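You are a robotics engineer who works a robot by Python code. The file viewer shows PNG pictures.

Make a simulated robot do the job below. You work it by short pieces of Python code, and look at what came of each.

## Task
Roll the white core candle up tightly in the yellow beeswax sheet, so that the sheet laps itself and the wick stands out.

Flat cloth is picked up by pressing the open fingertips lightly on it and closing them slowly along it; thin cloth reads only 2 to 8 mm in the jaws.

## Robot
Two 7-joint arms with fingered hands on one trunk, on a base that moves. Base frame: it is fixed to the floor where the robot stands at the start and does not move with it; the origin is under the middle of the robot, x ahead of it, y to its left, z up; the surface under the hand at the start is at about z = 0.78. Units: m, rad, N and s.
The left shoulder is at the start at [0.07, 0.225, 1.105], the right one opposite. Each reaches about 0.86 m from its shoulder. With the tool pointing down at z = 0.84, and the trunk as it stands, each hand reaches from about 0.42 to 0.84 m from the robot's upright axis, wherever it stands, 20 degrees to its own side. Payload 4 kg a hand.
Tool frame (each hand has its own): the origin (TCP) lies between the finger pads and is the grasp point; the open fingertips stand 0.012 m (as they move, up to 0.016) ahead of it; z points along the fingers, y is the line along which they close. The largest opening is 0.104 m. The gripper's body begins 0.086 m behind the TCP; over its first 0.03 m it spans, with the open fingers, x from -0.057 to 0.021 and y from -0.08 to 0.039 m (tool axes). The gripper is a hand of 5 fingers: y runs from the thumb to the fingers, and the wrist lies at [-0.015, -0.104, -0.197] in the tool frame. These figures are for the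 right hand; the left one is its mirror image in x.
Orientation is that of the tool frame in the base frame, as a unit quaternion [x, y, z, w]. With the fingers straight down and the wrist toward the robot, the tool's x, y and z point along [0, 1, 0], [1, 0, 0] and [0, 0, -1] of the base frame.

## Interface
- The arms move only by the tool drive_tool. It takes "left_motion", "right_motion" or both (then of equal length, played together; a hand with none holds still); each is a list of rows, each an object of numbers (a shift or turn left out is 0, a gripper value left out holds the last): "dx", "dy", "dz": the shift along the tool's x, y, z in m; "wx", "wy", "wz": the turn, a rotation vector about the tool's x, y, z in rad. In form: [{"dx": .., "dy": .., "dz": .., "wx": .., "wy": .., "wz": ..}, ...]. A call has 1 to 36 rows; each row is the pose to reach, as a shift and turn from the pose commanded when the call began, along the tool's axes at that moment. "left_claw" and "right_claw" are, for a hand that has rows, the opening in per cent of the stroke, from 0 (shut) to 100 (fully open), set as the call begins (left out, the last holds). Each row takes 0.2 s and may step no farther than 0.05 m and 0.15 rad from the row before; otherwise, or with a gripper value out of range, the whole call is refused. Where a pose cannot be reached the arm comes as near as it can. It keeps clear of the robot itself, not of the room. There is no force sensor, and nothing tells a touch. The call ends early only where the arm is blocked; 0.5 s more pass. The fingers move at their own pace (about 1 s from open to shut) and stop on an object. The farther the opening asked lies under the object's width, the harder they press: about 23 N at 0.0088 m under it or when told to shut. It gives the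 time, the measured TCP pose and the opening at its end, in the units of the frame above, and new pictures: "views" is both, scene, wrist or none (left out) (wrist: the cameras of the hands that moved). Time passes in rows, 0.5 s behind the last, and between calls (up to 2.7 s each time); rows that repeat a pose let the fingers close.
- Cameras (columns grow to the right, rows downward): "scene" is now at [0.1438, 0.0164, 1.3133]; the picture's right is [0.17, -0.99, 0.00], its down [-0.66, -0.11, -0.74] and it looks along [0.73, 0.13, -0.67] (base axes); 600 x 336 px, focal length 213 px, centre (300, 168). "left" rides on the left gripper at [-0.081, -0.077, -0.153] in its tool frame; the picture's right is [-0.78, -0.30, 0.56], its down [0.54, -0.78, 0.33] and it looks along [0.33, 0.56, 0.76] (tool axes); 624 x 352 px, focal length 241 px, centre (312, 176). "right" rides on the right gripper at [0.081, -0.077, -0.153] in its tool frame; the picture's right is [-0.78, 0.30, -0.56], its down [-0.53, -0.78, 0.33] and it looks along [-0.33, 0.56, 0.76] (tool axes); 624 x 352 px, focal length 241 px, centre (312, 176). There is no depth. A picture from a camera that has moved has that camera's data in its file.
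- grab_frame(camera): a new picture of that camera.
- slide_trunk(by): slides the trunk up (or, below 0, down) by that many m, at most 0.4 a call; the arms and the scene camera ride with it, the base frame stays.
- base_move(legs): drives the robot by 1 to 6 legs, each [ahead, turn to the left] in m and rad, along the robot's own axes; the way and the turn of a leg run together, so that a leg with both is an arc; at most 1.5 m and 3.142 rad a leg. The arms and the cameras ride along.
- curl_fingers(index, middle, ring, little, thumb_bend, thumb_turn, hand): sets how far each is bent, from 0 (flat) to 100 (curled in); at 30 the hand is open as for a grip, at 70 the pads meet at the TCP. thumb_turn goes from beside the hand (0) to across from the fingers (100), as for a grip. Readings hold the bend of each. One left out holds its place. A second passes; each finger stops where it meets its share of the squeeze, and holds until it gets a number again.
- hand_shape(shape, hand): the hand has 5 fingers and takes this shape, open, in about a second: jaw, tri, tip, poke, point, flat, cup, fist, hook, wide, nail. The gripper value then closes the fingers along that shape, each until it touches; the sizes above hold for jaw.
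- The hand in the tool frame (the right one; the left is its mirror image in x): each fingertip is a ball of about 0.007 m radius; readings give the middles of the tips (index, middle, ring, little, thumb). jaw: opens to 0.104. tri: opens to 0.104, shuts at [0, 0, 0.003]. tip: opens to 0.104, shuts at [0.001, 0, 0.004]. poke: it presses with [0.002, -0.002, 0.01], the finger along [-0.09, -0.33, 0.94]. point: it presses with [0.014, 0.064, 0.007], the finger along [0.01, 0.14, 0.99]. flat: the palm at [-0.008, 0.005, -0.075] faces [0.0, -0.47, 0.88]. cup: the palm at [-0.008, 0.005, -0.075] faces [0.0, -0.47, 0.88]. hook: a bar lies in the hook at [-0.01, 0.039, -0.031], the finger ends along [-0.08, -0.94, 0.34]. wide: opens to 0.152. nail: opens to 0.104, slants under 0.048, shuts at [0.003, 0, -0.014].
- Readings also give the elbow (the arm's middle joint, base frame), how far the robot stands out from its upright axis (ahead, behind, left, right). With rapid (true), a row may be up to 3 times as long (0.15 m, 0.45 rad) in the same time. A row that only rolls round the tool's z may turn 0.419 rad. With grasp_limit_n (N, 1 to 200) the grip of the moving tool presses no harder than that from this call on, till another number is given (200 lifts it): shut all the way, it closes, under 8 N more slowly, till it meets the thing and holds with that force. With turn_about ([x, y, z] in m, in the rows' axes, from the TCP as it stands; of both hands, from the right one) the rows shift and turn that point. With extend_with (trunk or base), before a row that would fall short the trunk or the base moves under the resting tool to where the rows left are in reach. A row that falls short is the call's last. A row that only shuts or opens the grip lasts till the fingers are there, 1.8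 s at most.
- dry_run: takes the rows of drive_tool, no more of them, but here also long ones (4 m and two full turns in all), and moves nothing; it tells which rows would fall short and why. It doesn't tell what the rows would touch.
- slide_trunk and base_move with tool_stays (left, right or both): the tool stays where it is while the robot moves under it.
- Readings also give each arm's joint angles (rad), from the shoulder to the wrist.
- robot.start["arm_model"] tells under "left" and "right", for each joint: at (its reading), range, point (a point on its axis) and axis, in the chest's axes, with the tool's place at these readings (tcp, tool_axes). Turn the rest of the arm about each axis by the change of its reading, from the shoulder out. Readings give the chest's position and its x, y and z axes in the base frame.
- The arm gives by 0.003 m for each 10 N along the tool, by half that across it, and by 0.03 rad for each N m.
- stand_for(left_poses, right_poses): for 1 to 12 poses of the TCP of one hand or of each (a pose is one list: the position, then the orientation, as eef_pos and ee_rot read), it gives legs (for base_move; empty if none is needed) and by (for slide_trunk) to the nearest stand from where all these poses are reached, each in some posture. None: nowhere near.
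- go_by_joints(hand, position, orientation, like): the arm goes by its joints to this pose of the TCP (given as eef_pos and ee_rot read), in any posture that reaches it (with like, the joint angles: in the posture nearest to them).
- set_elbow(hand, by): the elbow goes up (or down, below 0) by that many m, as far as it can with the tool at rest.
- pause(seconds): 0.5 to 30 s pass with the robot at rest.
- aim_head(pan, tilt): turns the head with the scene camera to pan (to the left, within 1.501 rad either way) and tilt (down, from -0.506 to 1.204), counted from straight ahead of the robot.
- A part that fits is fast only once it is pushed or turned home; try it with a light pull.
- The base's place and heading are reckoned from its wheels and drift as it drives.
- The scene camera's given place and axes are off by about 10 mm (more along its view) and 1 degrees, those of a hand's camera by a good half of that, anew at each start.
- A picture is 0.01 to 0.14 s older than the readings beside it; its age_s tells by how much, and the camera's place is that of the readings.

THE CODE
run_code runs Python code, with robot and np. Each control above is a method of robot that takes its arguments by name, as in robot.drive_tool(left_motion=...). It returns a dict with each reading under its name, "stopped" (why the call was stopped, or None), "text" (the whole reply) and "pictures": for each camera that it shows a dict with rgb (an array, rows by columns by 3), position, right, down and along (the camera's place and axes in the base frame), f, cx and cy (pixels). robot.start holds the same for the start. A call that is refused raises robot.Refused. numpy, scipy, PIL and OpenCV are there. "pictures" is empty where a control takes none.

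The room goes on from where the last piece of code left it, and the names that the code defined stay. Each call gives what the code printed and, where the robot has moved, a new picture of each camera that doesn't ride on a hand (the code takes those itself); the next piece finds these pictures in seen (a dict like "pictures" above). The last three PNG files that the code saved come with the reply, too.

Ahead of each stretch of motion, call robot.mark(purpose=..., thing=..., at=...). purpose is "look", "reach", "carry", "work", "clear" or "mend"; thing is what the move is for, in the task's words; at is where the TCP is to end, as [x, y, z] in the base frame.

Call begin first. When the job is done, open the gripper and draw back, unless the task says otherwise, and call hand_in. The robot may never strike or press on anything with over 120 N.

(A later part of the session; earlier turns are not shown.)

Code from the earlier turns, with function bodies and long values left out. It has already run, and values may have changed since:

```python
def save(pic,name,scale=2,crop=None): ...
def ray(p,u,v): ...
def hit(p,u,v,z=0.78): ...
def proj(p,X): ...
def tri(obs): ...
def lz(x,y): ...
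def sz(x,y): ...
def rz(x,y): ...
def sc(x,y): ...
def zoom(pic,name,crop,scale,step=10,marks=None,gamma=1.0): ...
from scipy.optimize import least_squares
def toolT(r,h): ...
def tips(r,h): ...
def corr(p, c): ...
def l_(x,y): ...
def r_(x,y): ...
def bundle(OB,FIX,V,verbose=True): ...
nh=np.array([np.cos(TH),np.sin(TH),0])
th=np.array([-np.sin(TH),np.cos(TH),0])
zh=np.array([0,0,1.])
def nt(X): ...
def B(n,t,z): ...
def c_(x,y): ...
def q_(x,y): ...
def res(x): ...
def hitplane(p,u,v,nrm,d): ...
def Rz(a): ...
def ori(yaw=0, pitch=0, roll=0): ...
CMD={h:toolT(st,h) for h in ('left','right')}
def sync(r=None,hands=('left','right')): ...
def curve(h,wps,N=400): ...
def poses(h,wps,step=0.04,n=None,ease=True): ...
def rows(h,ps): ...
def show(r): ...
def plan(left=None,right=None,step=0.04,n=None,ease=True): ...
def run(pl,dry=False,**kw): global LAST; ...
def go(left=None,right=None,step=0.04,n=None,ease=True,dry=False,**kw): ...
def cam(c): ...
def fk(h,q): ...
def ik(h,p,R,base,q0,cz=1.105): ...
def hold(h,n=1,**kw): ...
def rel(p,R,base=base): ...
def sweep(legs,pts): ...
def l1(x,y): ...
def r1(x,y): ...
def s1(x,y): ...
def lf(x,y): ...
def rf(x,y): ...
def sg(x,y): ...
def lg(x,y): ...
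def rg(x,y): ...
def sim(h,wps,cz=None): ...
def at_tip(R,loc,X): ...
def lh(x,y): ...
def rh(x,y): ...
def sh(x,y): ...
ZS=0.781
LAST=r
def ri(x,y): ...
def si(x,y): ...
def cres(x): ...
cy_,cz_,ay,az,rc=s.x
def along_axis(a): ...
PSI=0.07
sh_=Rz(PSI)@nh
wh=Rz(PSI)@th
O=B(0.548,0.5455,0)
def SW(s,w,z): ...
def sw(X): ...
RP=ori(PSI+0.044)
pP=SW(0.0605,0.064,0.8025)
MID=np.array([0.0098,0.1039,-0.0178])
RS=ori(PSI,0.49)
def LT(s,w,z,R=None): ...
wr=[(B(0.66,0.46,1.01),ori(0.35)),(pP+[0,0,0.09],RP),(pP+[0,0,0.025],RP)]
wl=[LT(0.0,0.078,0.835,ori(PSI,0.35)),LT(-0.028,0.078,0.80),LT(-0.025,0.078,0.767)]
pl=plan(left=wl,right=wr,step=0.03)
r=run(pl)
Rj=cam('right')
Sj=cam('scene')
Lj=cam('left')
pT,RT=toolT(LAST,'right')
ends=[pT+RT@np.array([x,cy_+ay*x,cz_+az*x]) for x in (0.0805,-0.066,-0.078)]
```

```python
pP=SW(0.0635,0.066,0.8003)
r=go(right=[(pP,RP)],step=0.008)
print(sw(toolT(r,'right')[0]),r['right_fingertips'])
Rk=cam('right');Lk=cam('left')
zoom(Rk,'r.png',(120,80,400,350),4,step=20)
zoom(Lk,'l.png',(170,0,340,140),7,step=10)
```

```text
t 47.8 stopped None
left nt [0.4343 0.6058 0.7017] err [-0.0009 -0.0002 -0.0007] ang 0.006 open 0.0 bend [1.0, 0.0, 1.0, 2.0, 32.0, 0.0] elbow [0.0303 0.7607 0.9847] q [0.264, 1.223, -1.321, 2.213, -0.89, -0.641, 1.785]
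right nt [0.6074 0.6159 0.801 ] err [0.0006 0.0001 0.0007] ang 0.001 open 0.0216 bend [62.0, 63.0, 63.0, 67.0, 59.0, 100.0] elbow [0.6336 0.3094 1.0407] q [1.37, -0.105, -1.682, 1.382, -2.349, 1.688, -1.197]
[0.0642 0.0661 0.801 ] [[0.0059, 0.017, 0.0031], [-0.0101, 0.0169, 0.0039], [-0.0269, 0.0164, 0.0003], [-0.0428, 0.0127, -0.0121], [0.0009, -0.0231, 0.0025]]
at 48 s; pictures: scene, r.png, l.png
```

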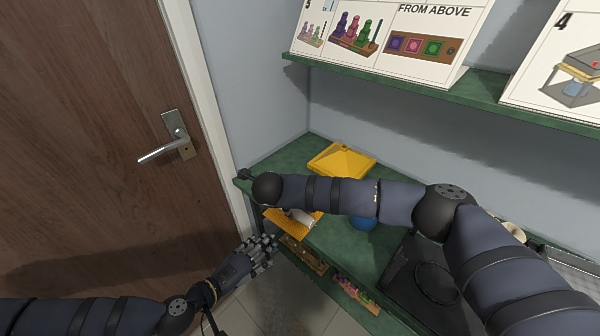

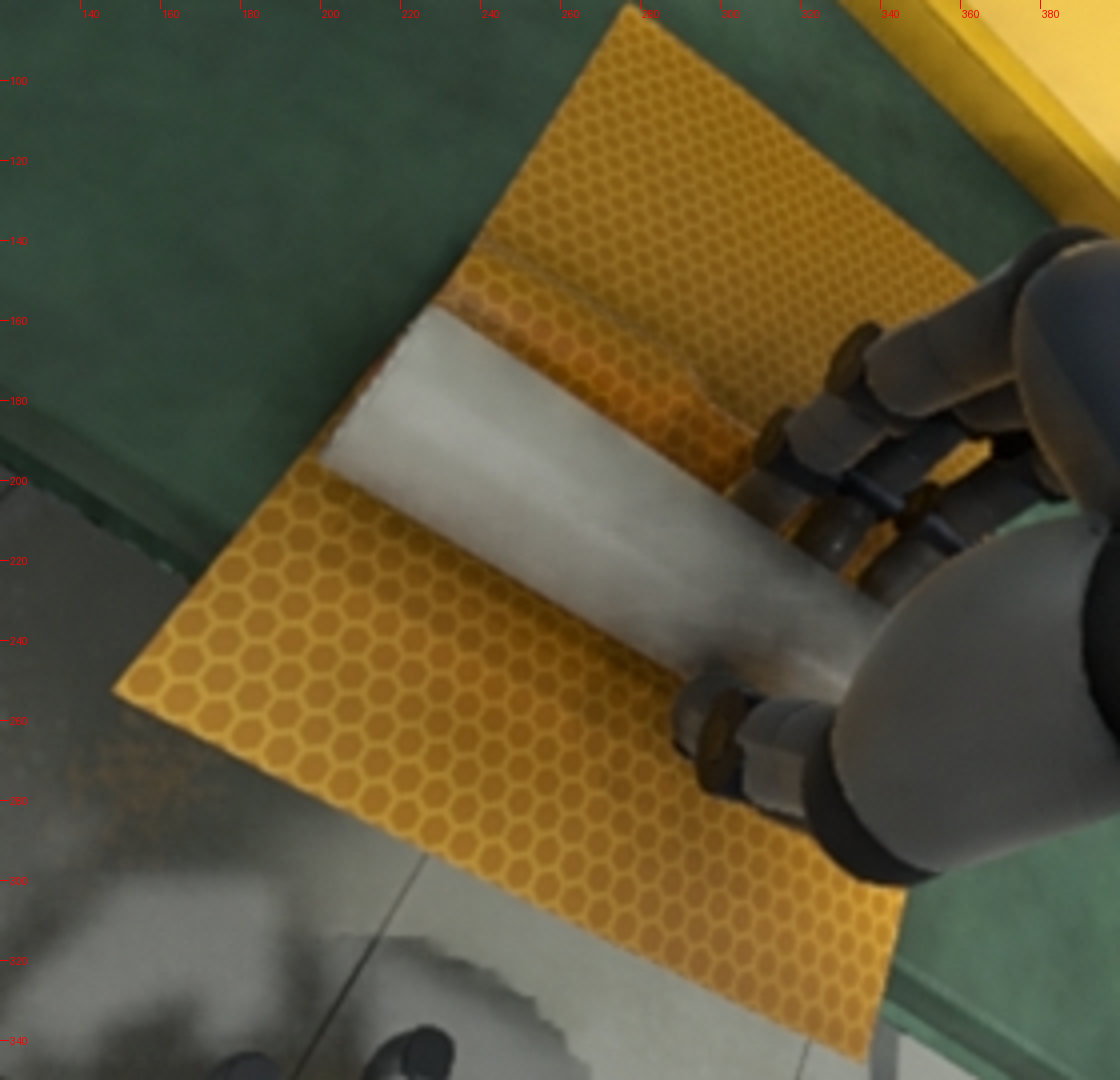

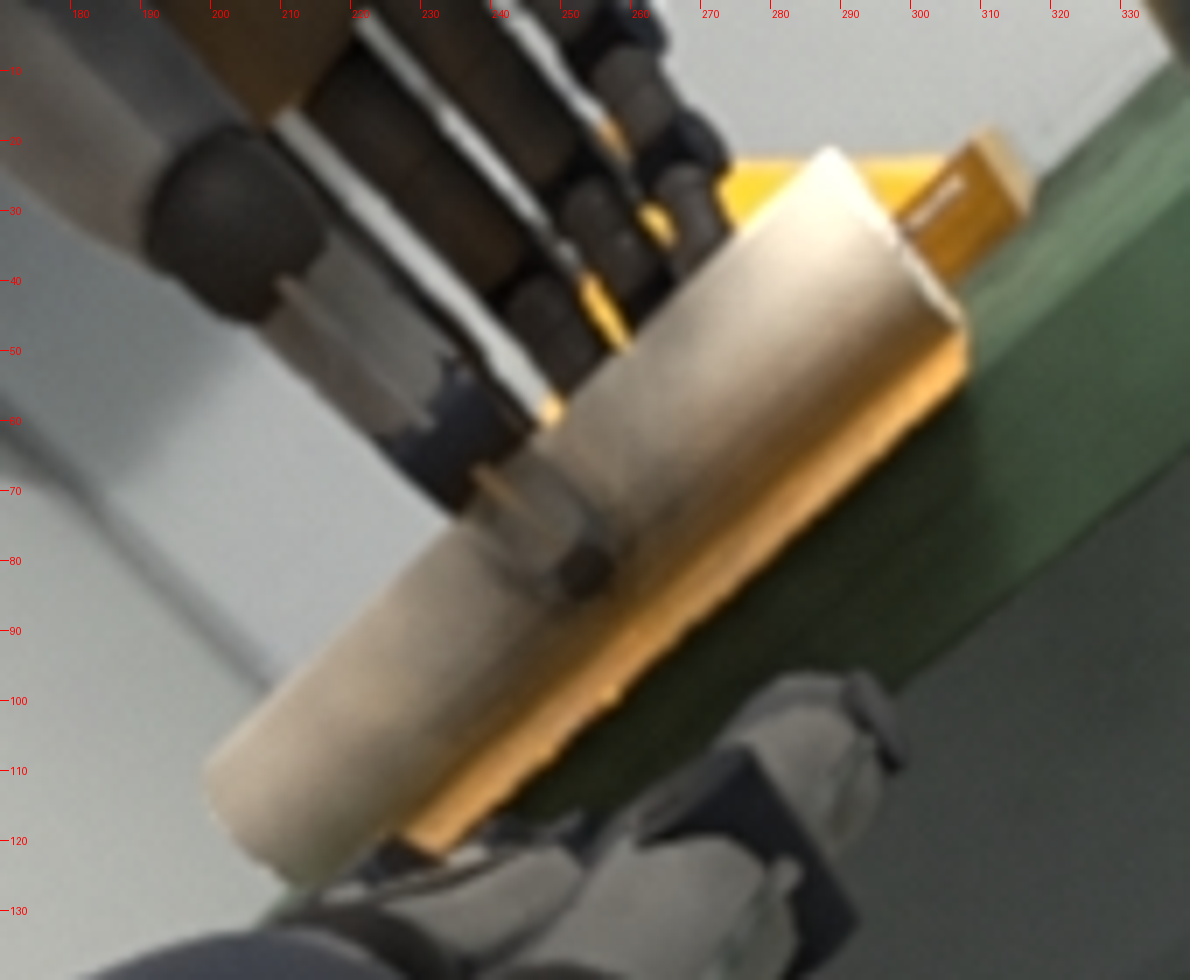

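```python
robot.mark(purpose='work',thing='near edge of the yellow beeswax sheet',at=LT(0.012,0.078,0.783)[0].tolist())
r=go(left=[LT(-0.005,0.078,0.7645),LT(0.008,0.078,0.766),LT(0.0115,0.078,0.7825)],step=0.009)
print([sw(x) for x in tips(r,'left')])
Rk=cam('right');Lk=cam('left')
zoom(Rk,'r.png',(120,80,400,350),4,step=20)
zoom(Lk,'l.png',(170,0,340,140),7,step=10)
```

```text
t 49.5 stopped None
left nt [0.4712 0.6076 0.7181] err [-0.0005 -0.0009  0.0002] ang 0.008 open 0.0 bend [1.0, 0.0, 1.0, 2.0, 32.0, 0.0] elbow [0.0528 0.7652 0.9753] q [0.401, 1.173, -1.344, 2.217, -0.675, -0.644, 1.634]
right nt [0.6073 0.6156 0.8009] err [ 0.0005 -0.0002  0.0006] ang 0.001 open 0.0217 bend [62.0, 63.0, 63.0, 67.0, 59.0, 100.0] elbow [0.6336 0.3094 1.0407] q [1.372, -0.105, -1.682, 1.384, -2.347, 1.689, -1.197]
[array([7.000e-04, 5.600e-02, 7.804e-01]), array([0.0117, 0.079 , 0.7855]), array([0.0029, 0.1   , 0.78  ]), array([-0.0225,  0.1214,  0.7818]), array([-0.0434,  0.0265,  0.7865])]
at 50 s; pictures: scene, r.png, l.png
```

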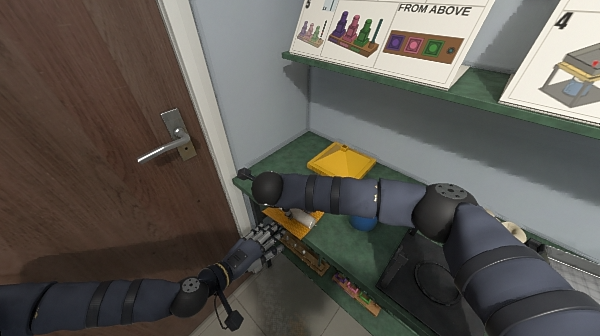

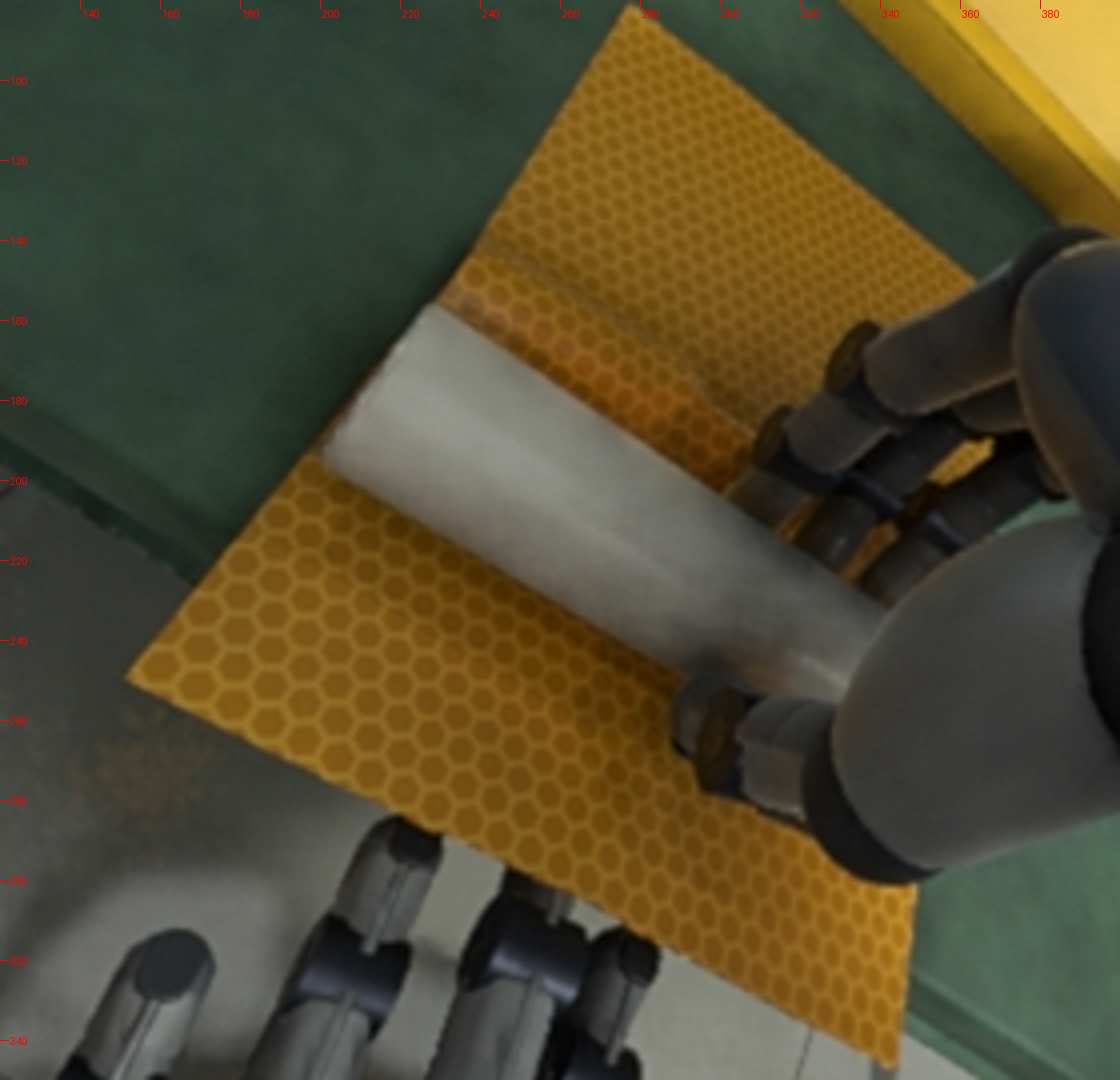

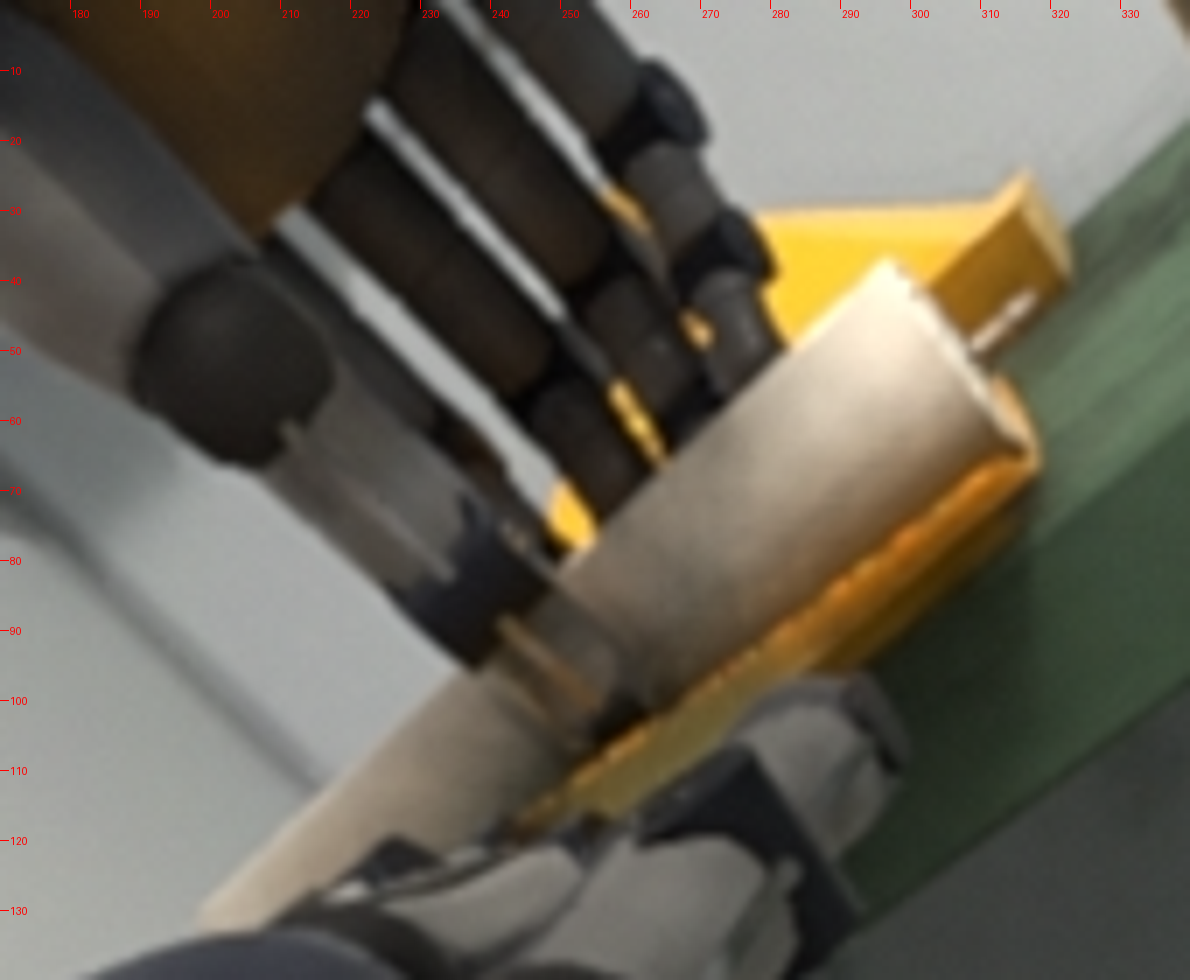

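```python
X,e=tri([(Rk,120+897/4,80+1071/4),(Lk,170+1030/7,455/7)]);print('flap NR',sw(X),e)
FT=np.array([-0.002,0.017,0.0035])
piv=CMD['right'][0]+CMD['right'][1]@FT;print(sw(piv))
def RT_(pitch,ds=0,dz=0):
    R=ori(PSI+0.044,pitch);return (at_tip(R,FT,piv+ds*sh_+dz*zh),R)
sim('right',[RT_(-0.2),RT_(-0.4)])
r=go(right=[RT_(-0.2),RT_(-0.4,0.001,0.001)],dry=True)
```

```text
flap NR [ 0.0025 -0.004   0.7873] [array([0.7, 0.2]), array([-0.1,  0.7])]
[0.0806 0.0647 0.7968]
[0.608  0.6159 0.8042] [ 1.35 -0.05 -1.56  1.32 -2.18  1.63 -1.34] 0.0 elbow [0.6416 0.2967 1.0365] wrist [0.5555 0.5948 1.0207]
[0.6094 0.6161 0.8066] [ 1.33 -0.03 -1.49  1.23 -2.07  1.6  -1.46] 0.0 elbow [0.6435 0.2926 1.0323] wrist [0.5918 0.599  1.029 ]
every row is in reach
right fingertips at the last pose, as now bent (base frame): [[0.769, 0.432, 0.798], [0.767, 0.415, 0.799], [0.766, 0.399, 0.802], [0.764, 0.383, 0.815], [0.733, 0.432, 0.815]]
at 50 s; pictures: scene
```

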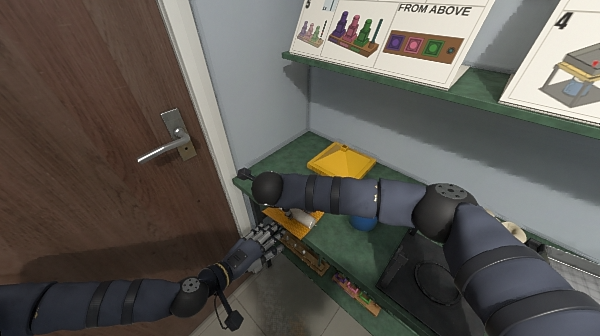

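```python
robot.mark(purpose='clear',thing='white core candle (thumb off, fingers stay as a stop)',at=RT_(-0.4,0.001,0.001)[0].tolist())
r=robot.curl_fingers(thumb_bend=50,hand='right');LAST=r;print(r['right_bend'],r['right_fingertips'])
r=go(right=[RT_(-0.2,0.0005,0.0005),RT_(-0.4,0.001,0.001)],step=0.035)
Rk=cam('right');Lk=cam('left')
zoom(Rk,'r.png',(120,80,400,350),4,step=20)
zoom(Lk,'l.png',(170,0,340,140),7,step=10)
print([sw(x) for x in tips(r,'right')])
```

```text
[62.0, 63.0, 63.0, 67.0, 56.0, 100.0] [[0.0059, 0.017, 0.0031], [-0.0103, 0.0174, 0.0036], [-0.027, 0.0173, 0.0001], [-0.0428, 0.0127, -0.0121], [-0.0013, -0.035, 0.0026]]
t 51.9 stopped None
left nt [0.4713 0.6078 0.7181] err [-0.0003 -0.0008  0.0002] ang 0.006 open 0.0 bend [1.0, 0.0, 1.0, 2.0, 32.0, 0.0] elbow [0.0528 0.7652 0.9753] q [0.401, 1.171, -1.342, 2.217, -0.677, -0.644, 1.635]
right nt [0.6115 0.6165 0.81  ] err [0.0011 0.0003 0.0024] ang 0.006 open 0.0367 bend [62.0, 63.0, 63.0, 67.0, 56.0, 100.0] elbow [0.6422 0.2915 1.0355] q [1.346, -0.045, -1.492, 1.208, -2.053, 1.597, -1.47]
[array([0.0824, 0.0729, 0.8005]), array([0.0833, 0.0567, 0.7998]), array([0.0854, 0.0401, 0.803 ]), array([0.0867, 0.0243, 0.816 ]), array([0.0357, 0.0618, 0.8203])]
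at 52 s; pictures: scene, r.png, l.png
```

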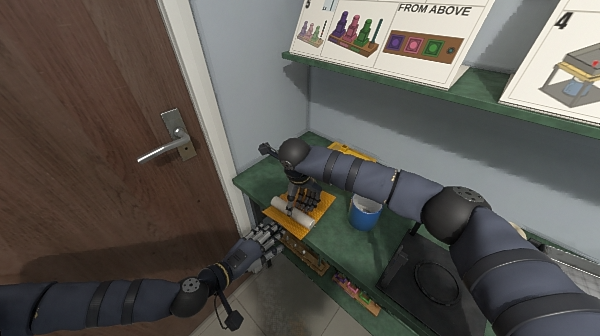

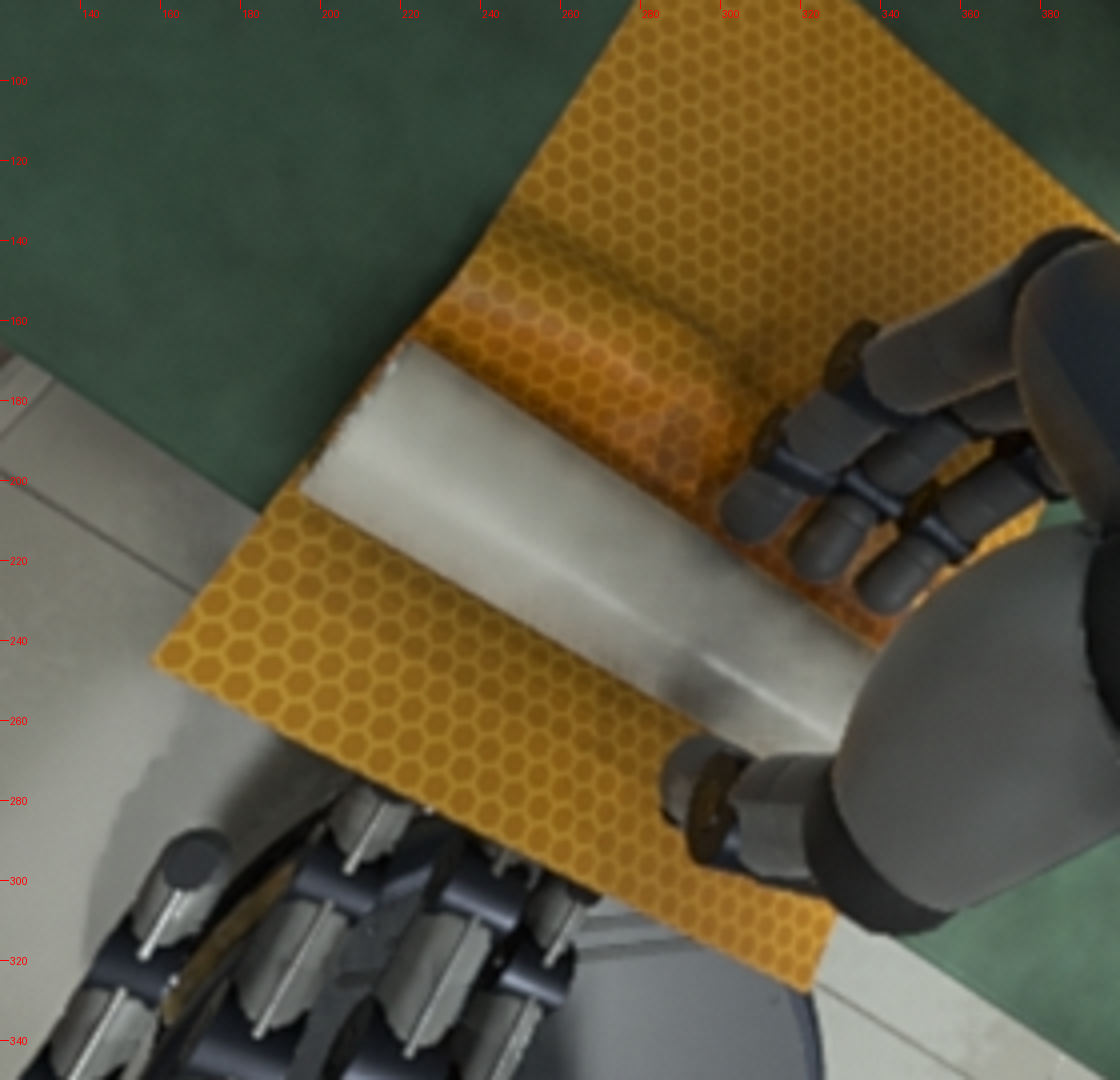

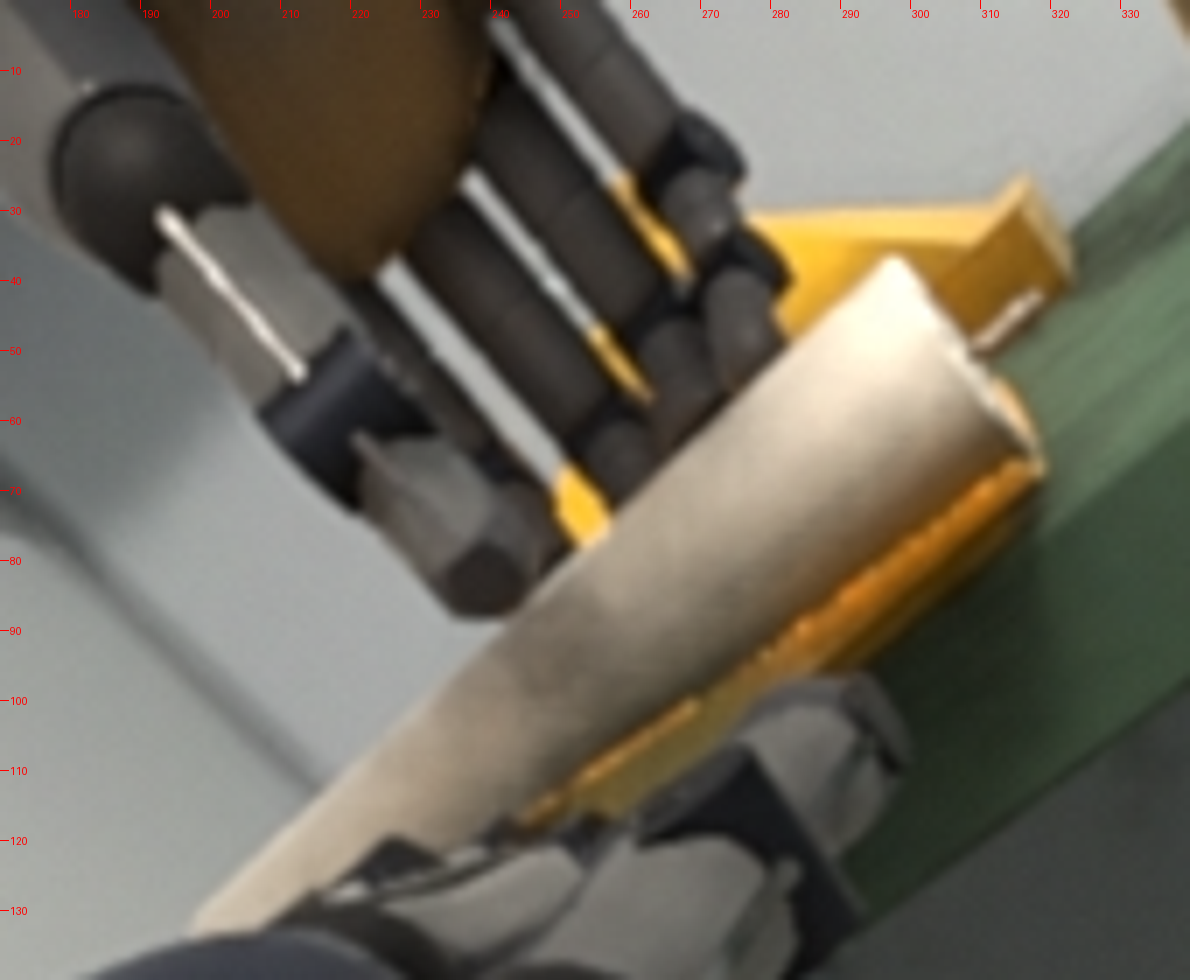

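```python
r=robot.curl_fingers(thumb_bend=25,thumb_turn=0,hand='right');LAST=r;print(r['right_bend'],[sw(x) for x in tips(r,'right')])
Rk=cam('right');Lk=cam('left');Sk=cam('scene')
zoom(Rk,'r.png',(120,80,400,350),4,step=20)
zoom(Lk,'l.png',(170,0,340,140),7,step=10)
zoom(Sk,'s.png',(230,150,370,270),8,step=10)
def fitcyl(sil,r=None,z=None,x0=(0.06,0.06,0.796,0.796,0.0155)):
    def f(x):
        a=SW(x[0],0,x[2]);b=SW(x[1],0.15,x[3]);d=(b-a)/np.linalg.norm(b-a);o=[]
        for p,u,v in sil:
            e=ray(p,u,v);m=np.cross(e,d);m/=np.linalg.norm(m);o.append(abs((a-p['position'])@m)-x[4])
        if r: o.append((x[4]-r)*3)
        if z: o+=[(x[2]-z)*.5,(x[3]-z)*.5]
        return o
    s=least_squares(f,x0);print('s0,s1,z0,z1,r',s.x.round(4),np.round(s.fun,4));return s.x
```

```text
[62.0, 63.0, 63.0, 67.0, 34.0, 84.0] [array([0.0824, 0.0729, 0.8007]), array([0.0833, 0.0567, 0.8001]), array([0.0854, 0.0401, 0.8033]), array([0.0866, 0.0243, 0.8163]), array([0.0085, 0.0864, 0.8363])]
at 53 s; pictures: scene, r.png, l.png, s.png
```

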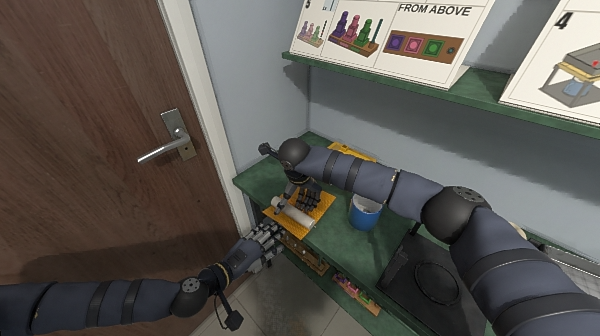

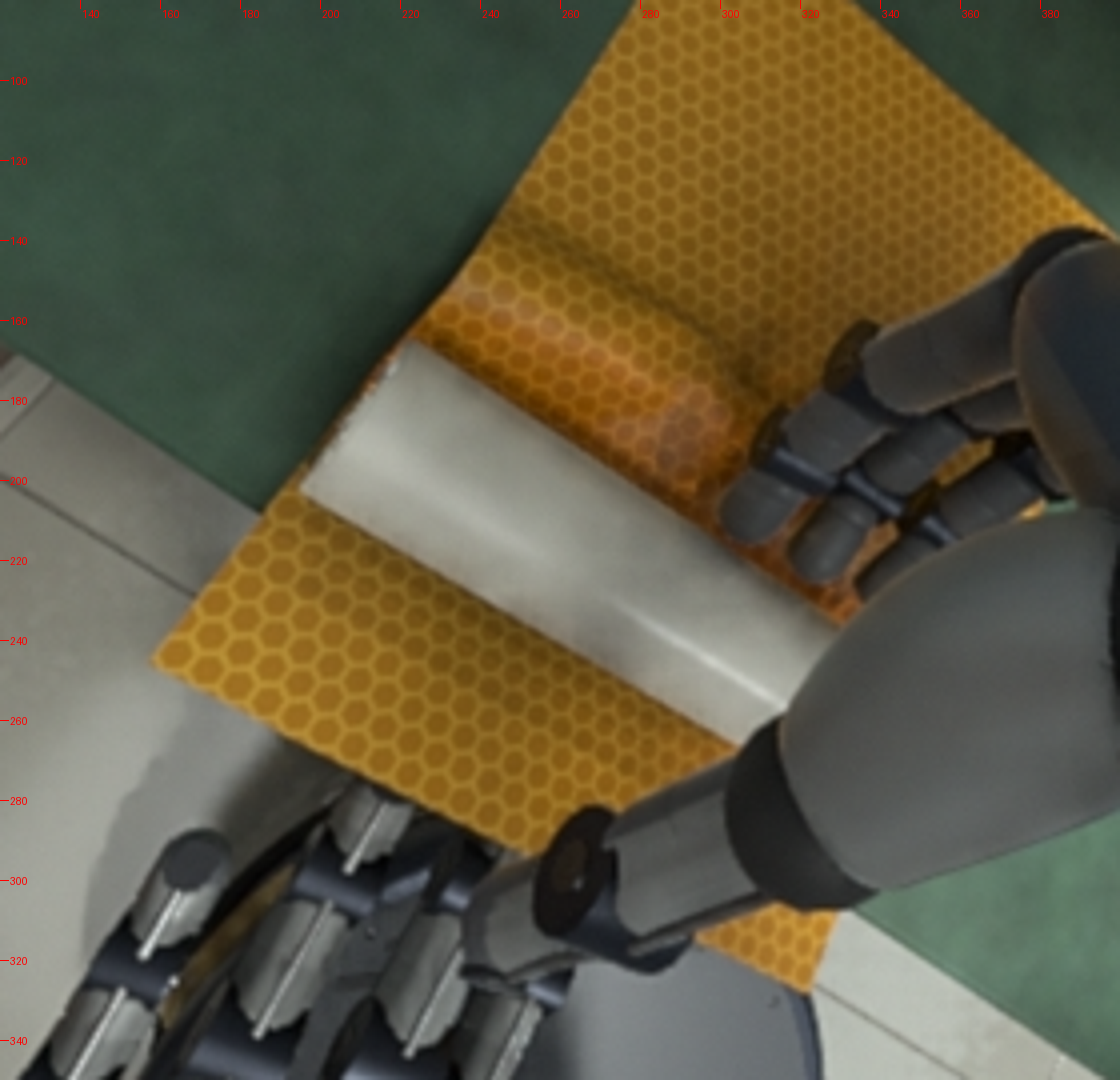

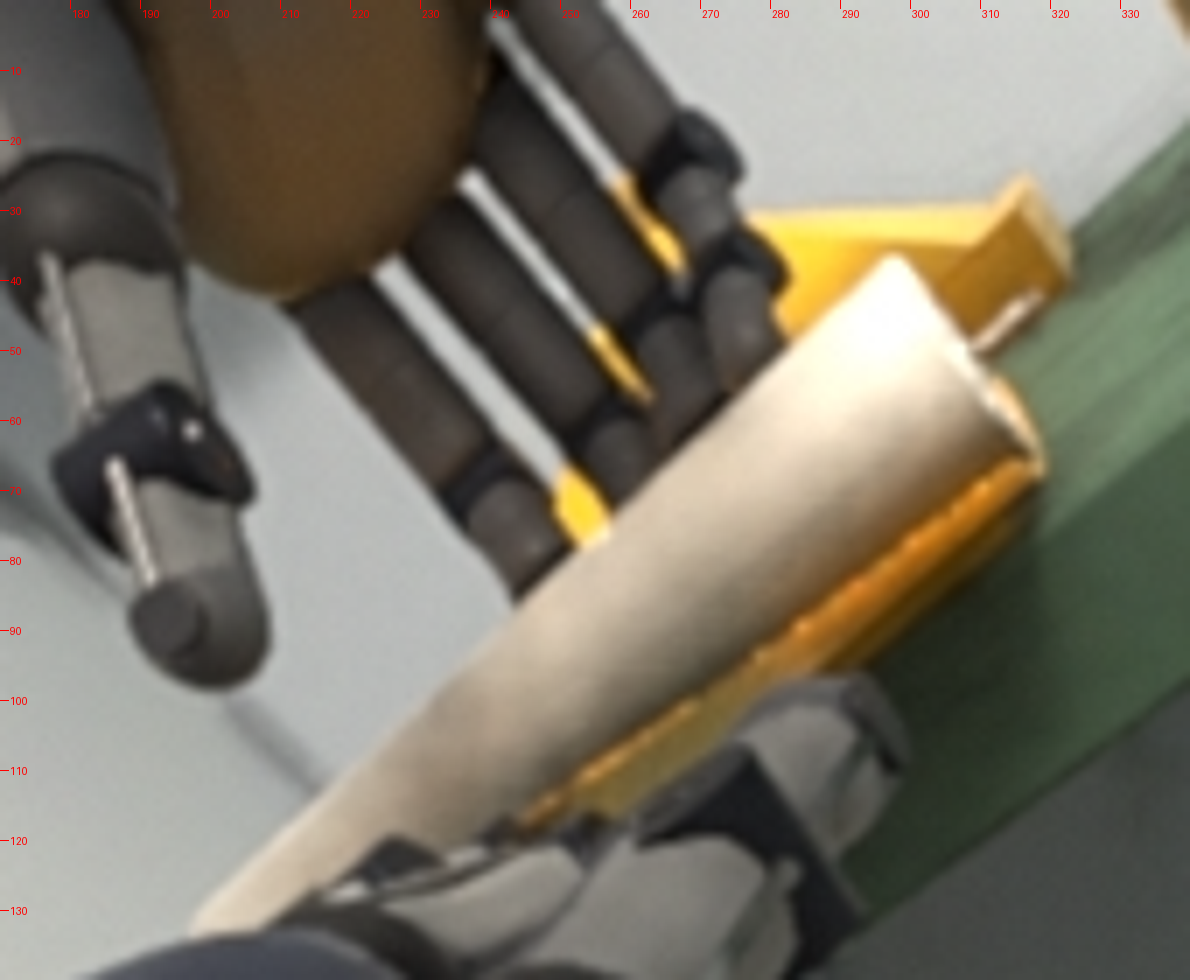

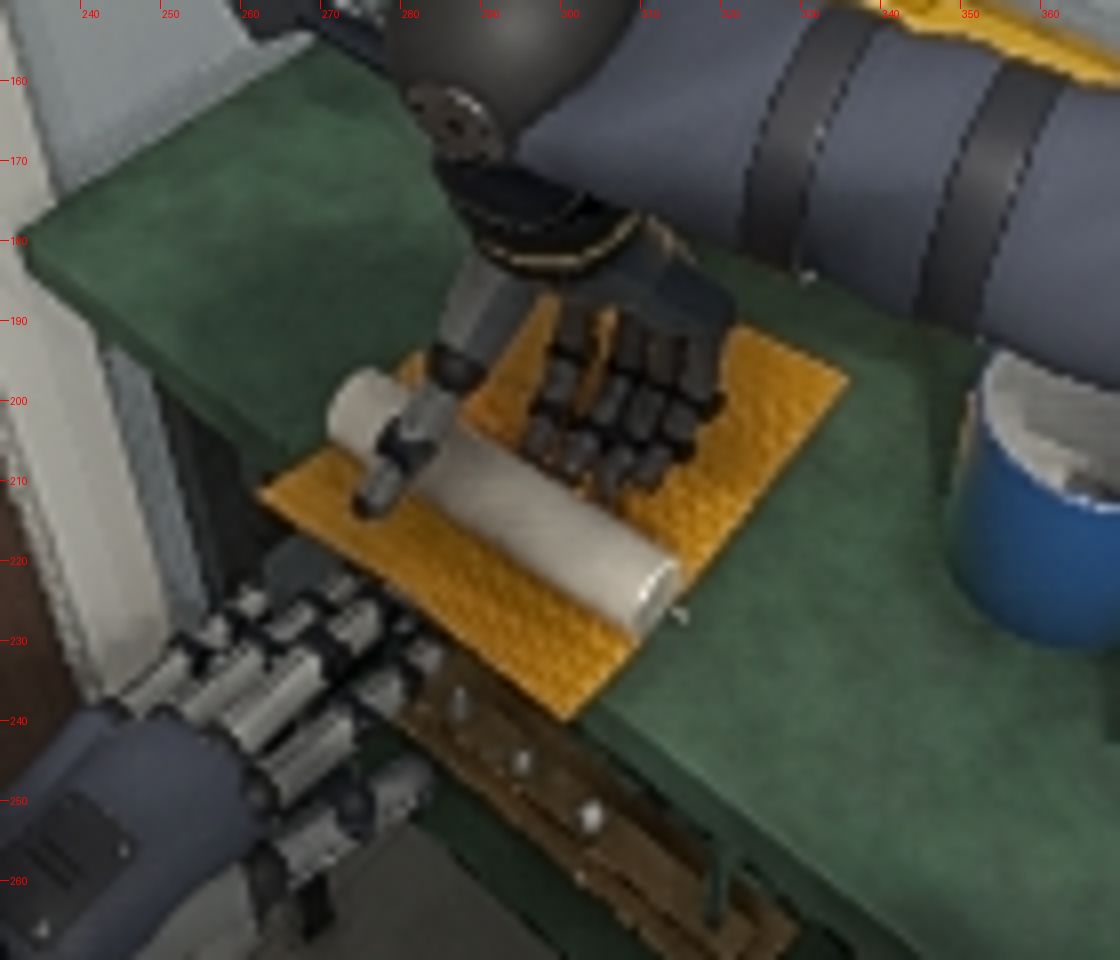

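```python
rr=robot.grab_frame(camera='right');print(rr.get('right_bend'),rr.get('time'),rr['text'][:300])
def rk(x,y): return (Rk,120+x/4,80+y/4)
def lk(x,y): return (Lk,170+x/7,y/7)
cyl=fitcyl([rk(413,339),rk(640,486),rk(830,622),rk(300,490),rk(520,619),rk(730,742),lk(885,260),lk(560,570),lk(200,912)],r=0.0155)
for k,a in {'NL':rk(152,661),'NR':rk(812,994)}.items(): print(k,sw(hit(*a,0.789)))
Rk=cam('right');Lk=cam('left')
zoom(Rk,'r.png',(120,80,400,350),4,step=20)
zoom(Lk,'l.png',(130,0,340,160),6,step=10)
```

```text
None None taken
s0,s1,z0,z1,r [0.0554 0.056  0.7967 0.7971 0.0156] [ 0.      0.001  -0.0003  0.0004  0.0003  0.0001  0.     -0.0001 -0.0001
  0.0004]
NL [0.0034 0.1471 0.789 ]
NR [ 0.0024 -0.0036  0.789 ]
at 53 s; pictures: r.png, l.png
```

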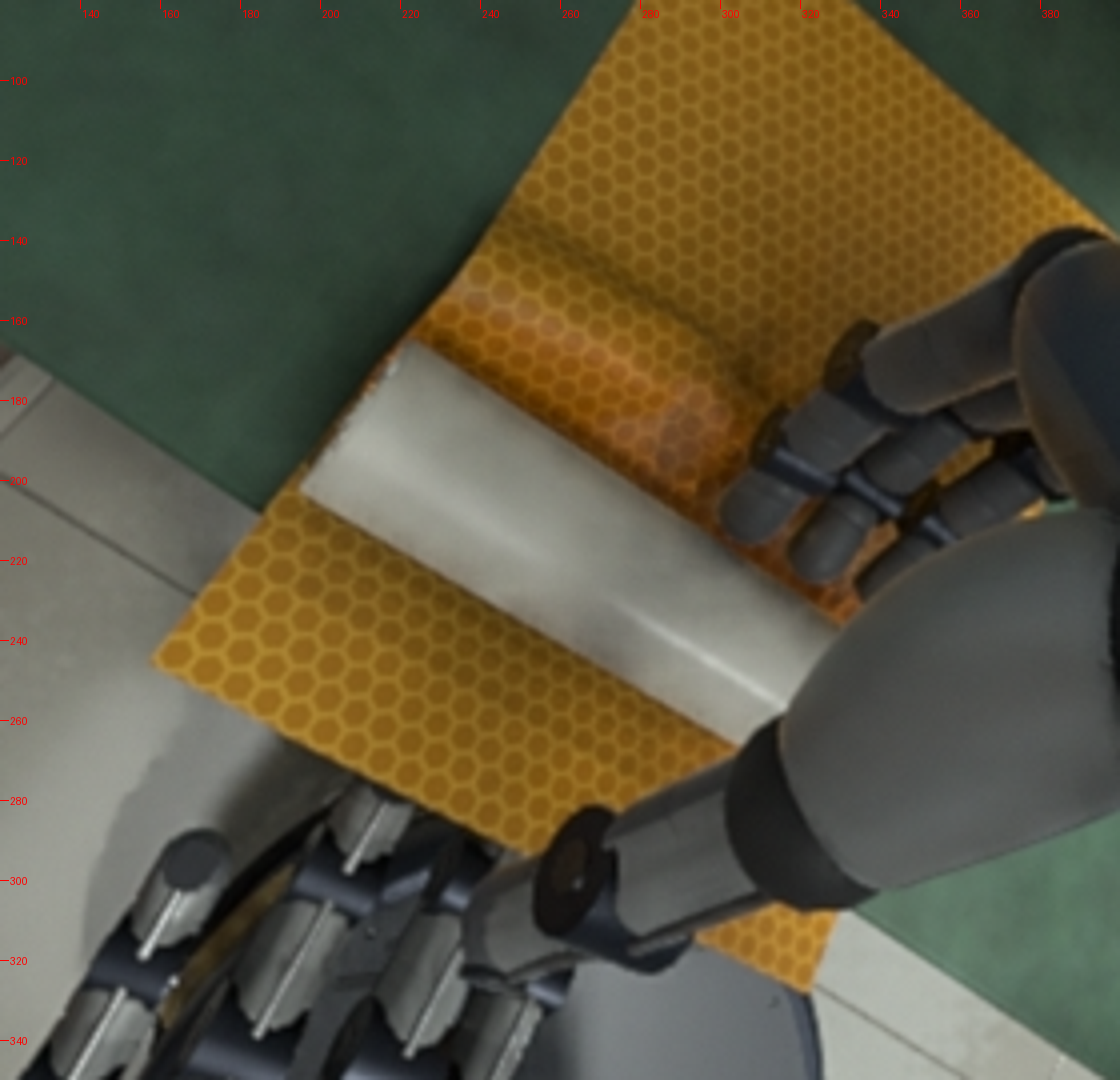

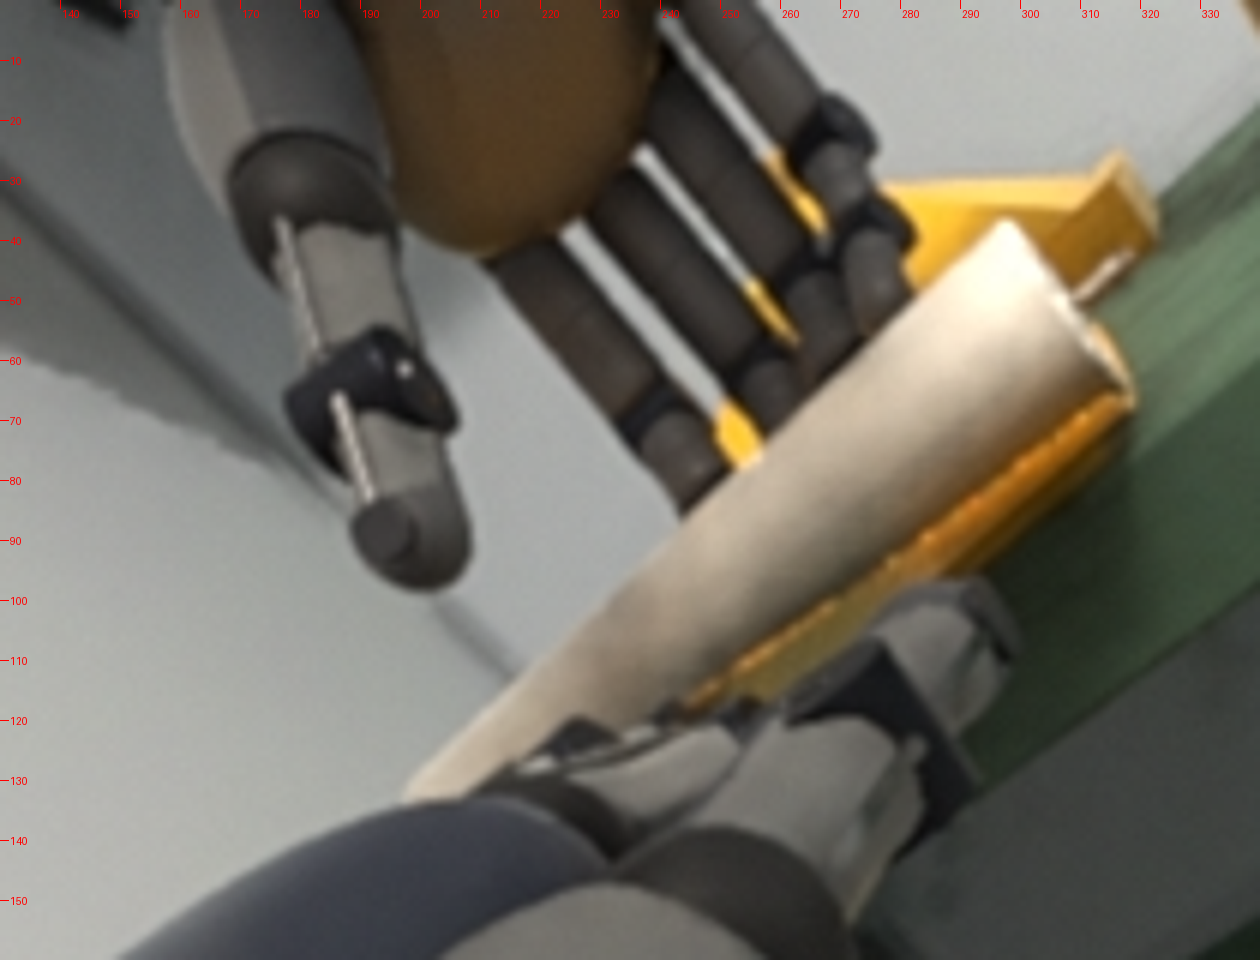

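```python
r=robot.curl_fingers(thumb_turn=0,hand='right');LAST=r;print(r['time'],r['right_bend'],[sw(x) for x in tips(r,'right')],r['stopped'])
Rk=cam('right');Lk=cam('left')
zoom(Rk,'r.png',(120,80,400,350),4,step=20)
zoom(Lk,'l.png',(130,0,340,160),6,step=10)
```

```text
54.5 [62.0, 63.0, 63.0, 67.0, 34.0, 63.0] [array([0.0824, 0.0729, 0.8006]), array([0.0833, 0.0567, 0.8   ]), array([0.0854, 0.0401, 0.8032]), array([0.0866, 0.0243, 0.8162]), array([0.0127, 0.1178, 0.8454])] None
at 54 s; pictures: scene, r.png, l.png
```

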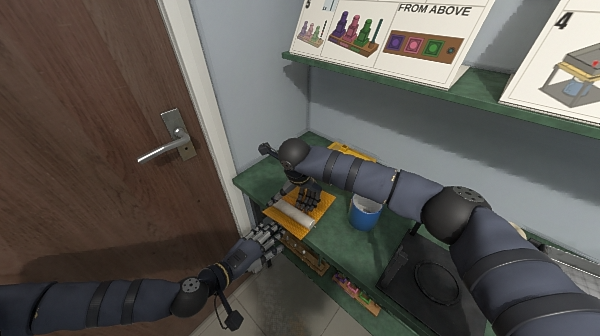

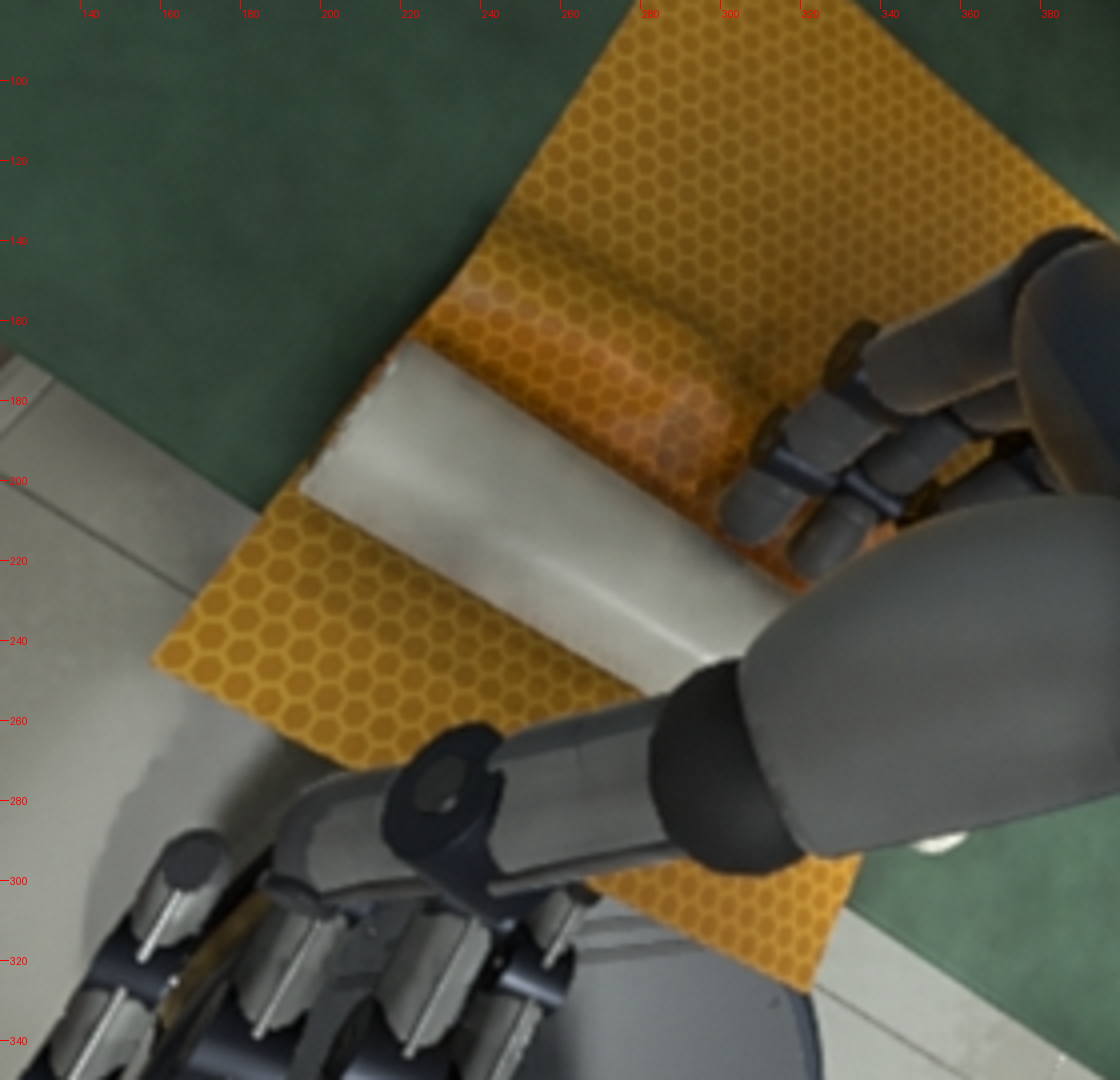

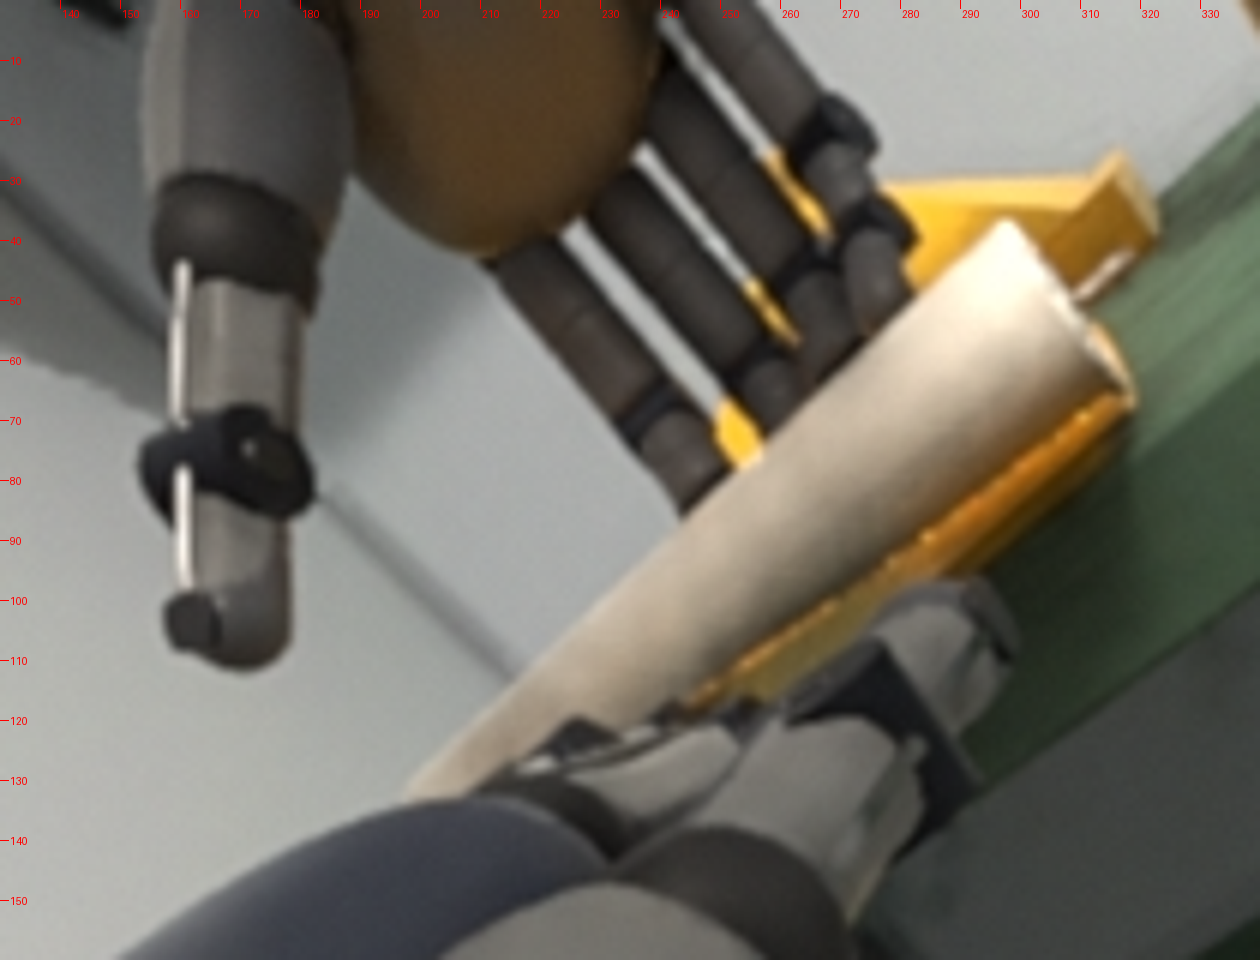

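```python
print(LAST['left_fingertips'])
MID=np.array(LAST['left_fingertips'][1])
print(sw(CMD['left'][0]+CMD['left'][1]@MID))
robot.mark(purpose='work',thing='yellow beeswax sheet, folded up round the candle',at=LT(0.058,0.079,0.821)[0].tolist())
r=go(left=[LT(0.0145,0.079,0.796),LT(0.024,0.079,0.7995),LT(0.0325,0.079,0.803)],step=0.006)
print([sw(x) for x in tips(r,'left')],[sw(x) for x in tips(r,'right')])
def look3(rc=(120,80,400,350),lc=(150,20,360,180),sc_=(230,150,370,270)):
    global Rk,Lk,Sk
    Rk=cam('right');Lk=cam('left');Sk=cam('scene')
    zoom(Rk,'r.png',rc,4,step=20);zoom(Lk,'l.png',lc,6,step=10);zoom(Sk,'s.png',sc_,8,step=10)
look3()
```

```text
[[-0.0116, 0.0936, -0.0213], [0.0114, 0.1057, -0.0207], [0.0324, 0.0955, -0.02], [0.0538, 0.0738, -0.0334], [-0.0411, 0.0573, -0.0471]]
[0.0117 0.0796 0.7859]
t 56.4 stopped None
left nt [0.4923 0.6078 0.7333] err [-0.0001 -0.0015 -0.0017] ang 0.007 open 0.0 bend [1.0, 0.0, 1.0, 2.0, 32.0, 0.0] elbow [0.065  0.7718 0.9734] q [0.476, 1.145, -1.342, 2.231, -0.536, -0.658, 1.534]
right nt [0.6115 0.6165 0.8102] err [0.0011 0.0003 0.0026] ang 0.002 open 0.1024 bend [62.0, 63.0, 63.0, 67.0, 34.0, 32.0] elbow [0.6422 0.2915 1.0355] q [1.347, -0.045, -1.492, 1.21, -2.054, 1.597, -1.468]
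[array([0.0217, 0.0547, 0.7957]), array([0.0327, 0.0777, 0.8008]), array([0.0239, 0.0987, 0.7954]), array([-0.0015,  0.12  ,  0.7971]), array([-0.0223,  0.0251,  0.8017])] [array([0.0824, 0.0729, 0.8007]), array([0.0833, 0.0567, 0.8001]), array([0.0854, 0.0401, 0.8033]), array([0.0866, 0.0243, 0.8163]), array([0.0318, 0.1547, 0.8686])]
at 56 s; pictures: scene, r.png, l.png, s.png
```

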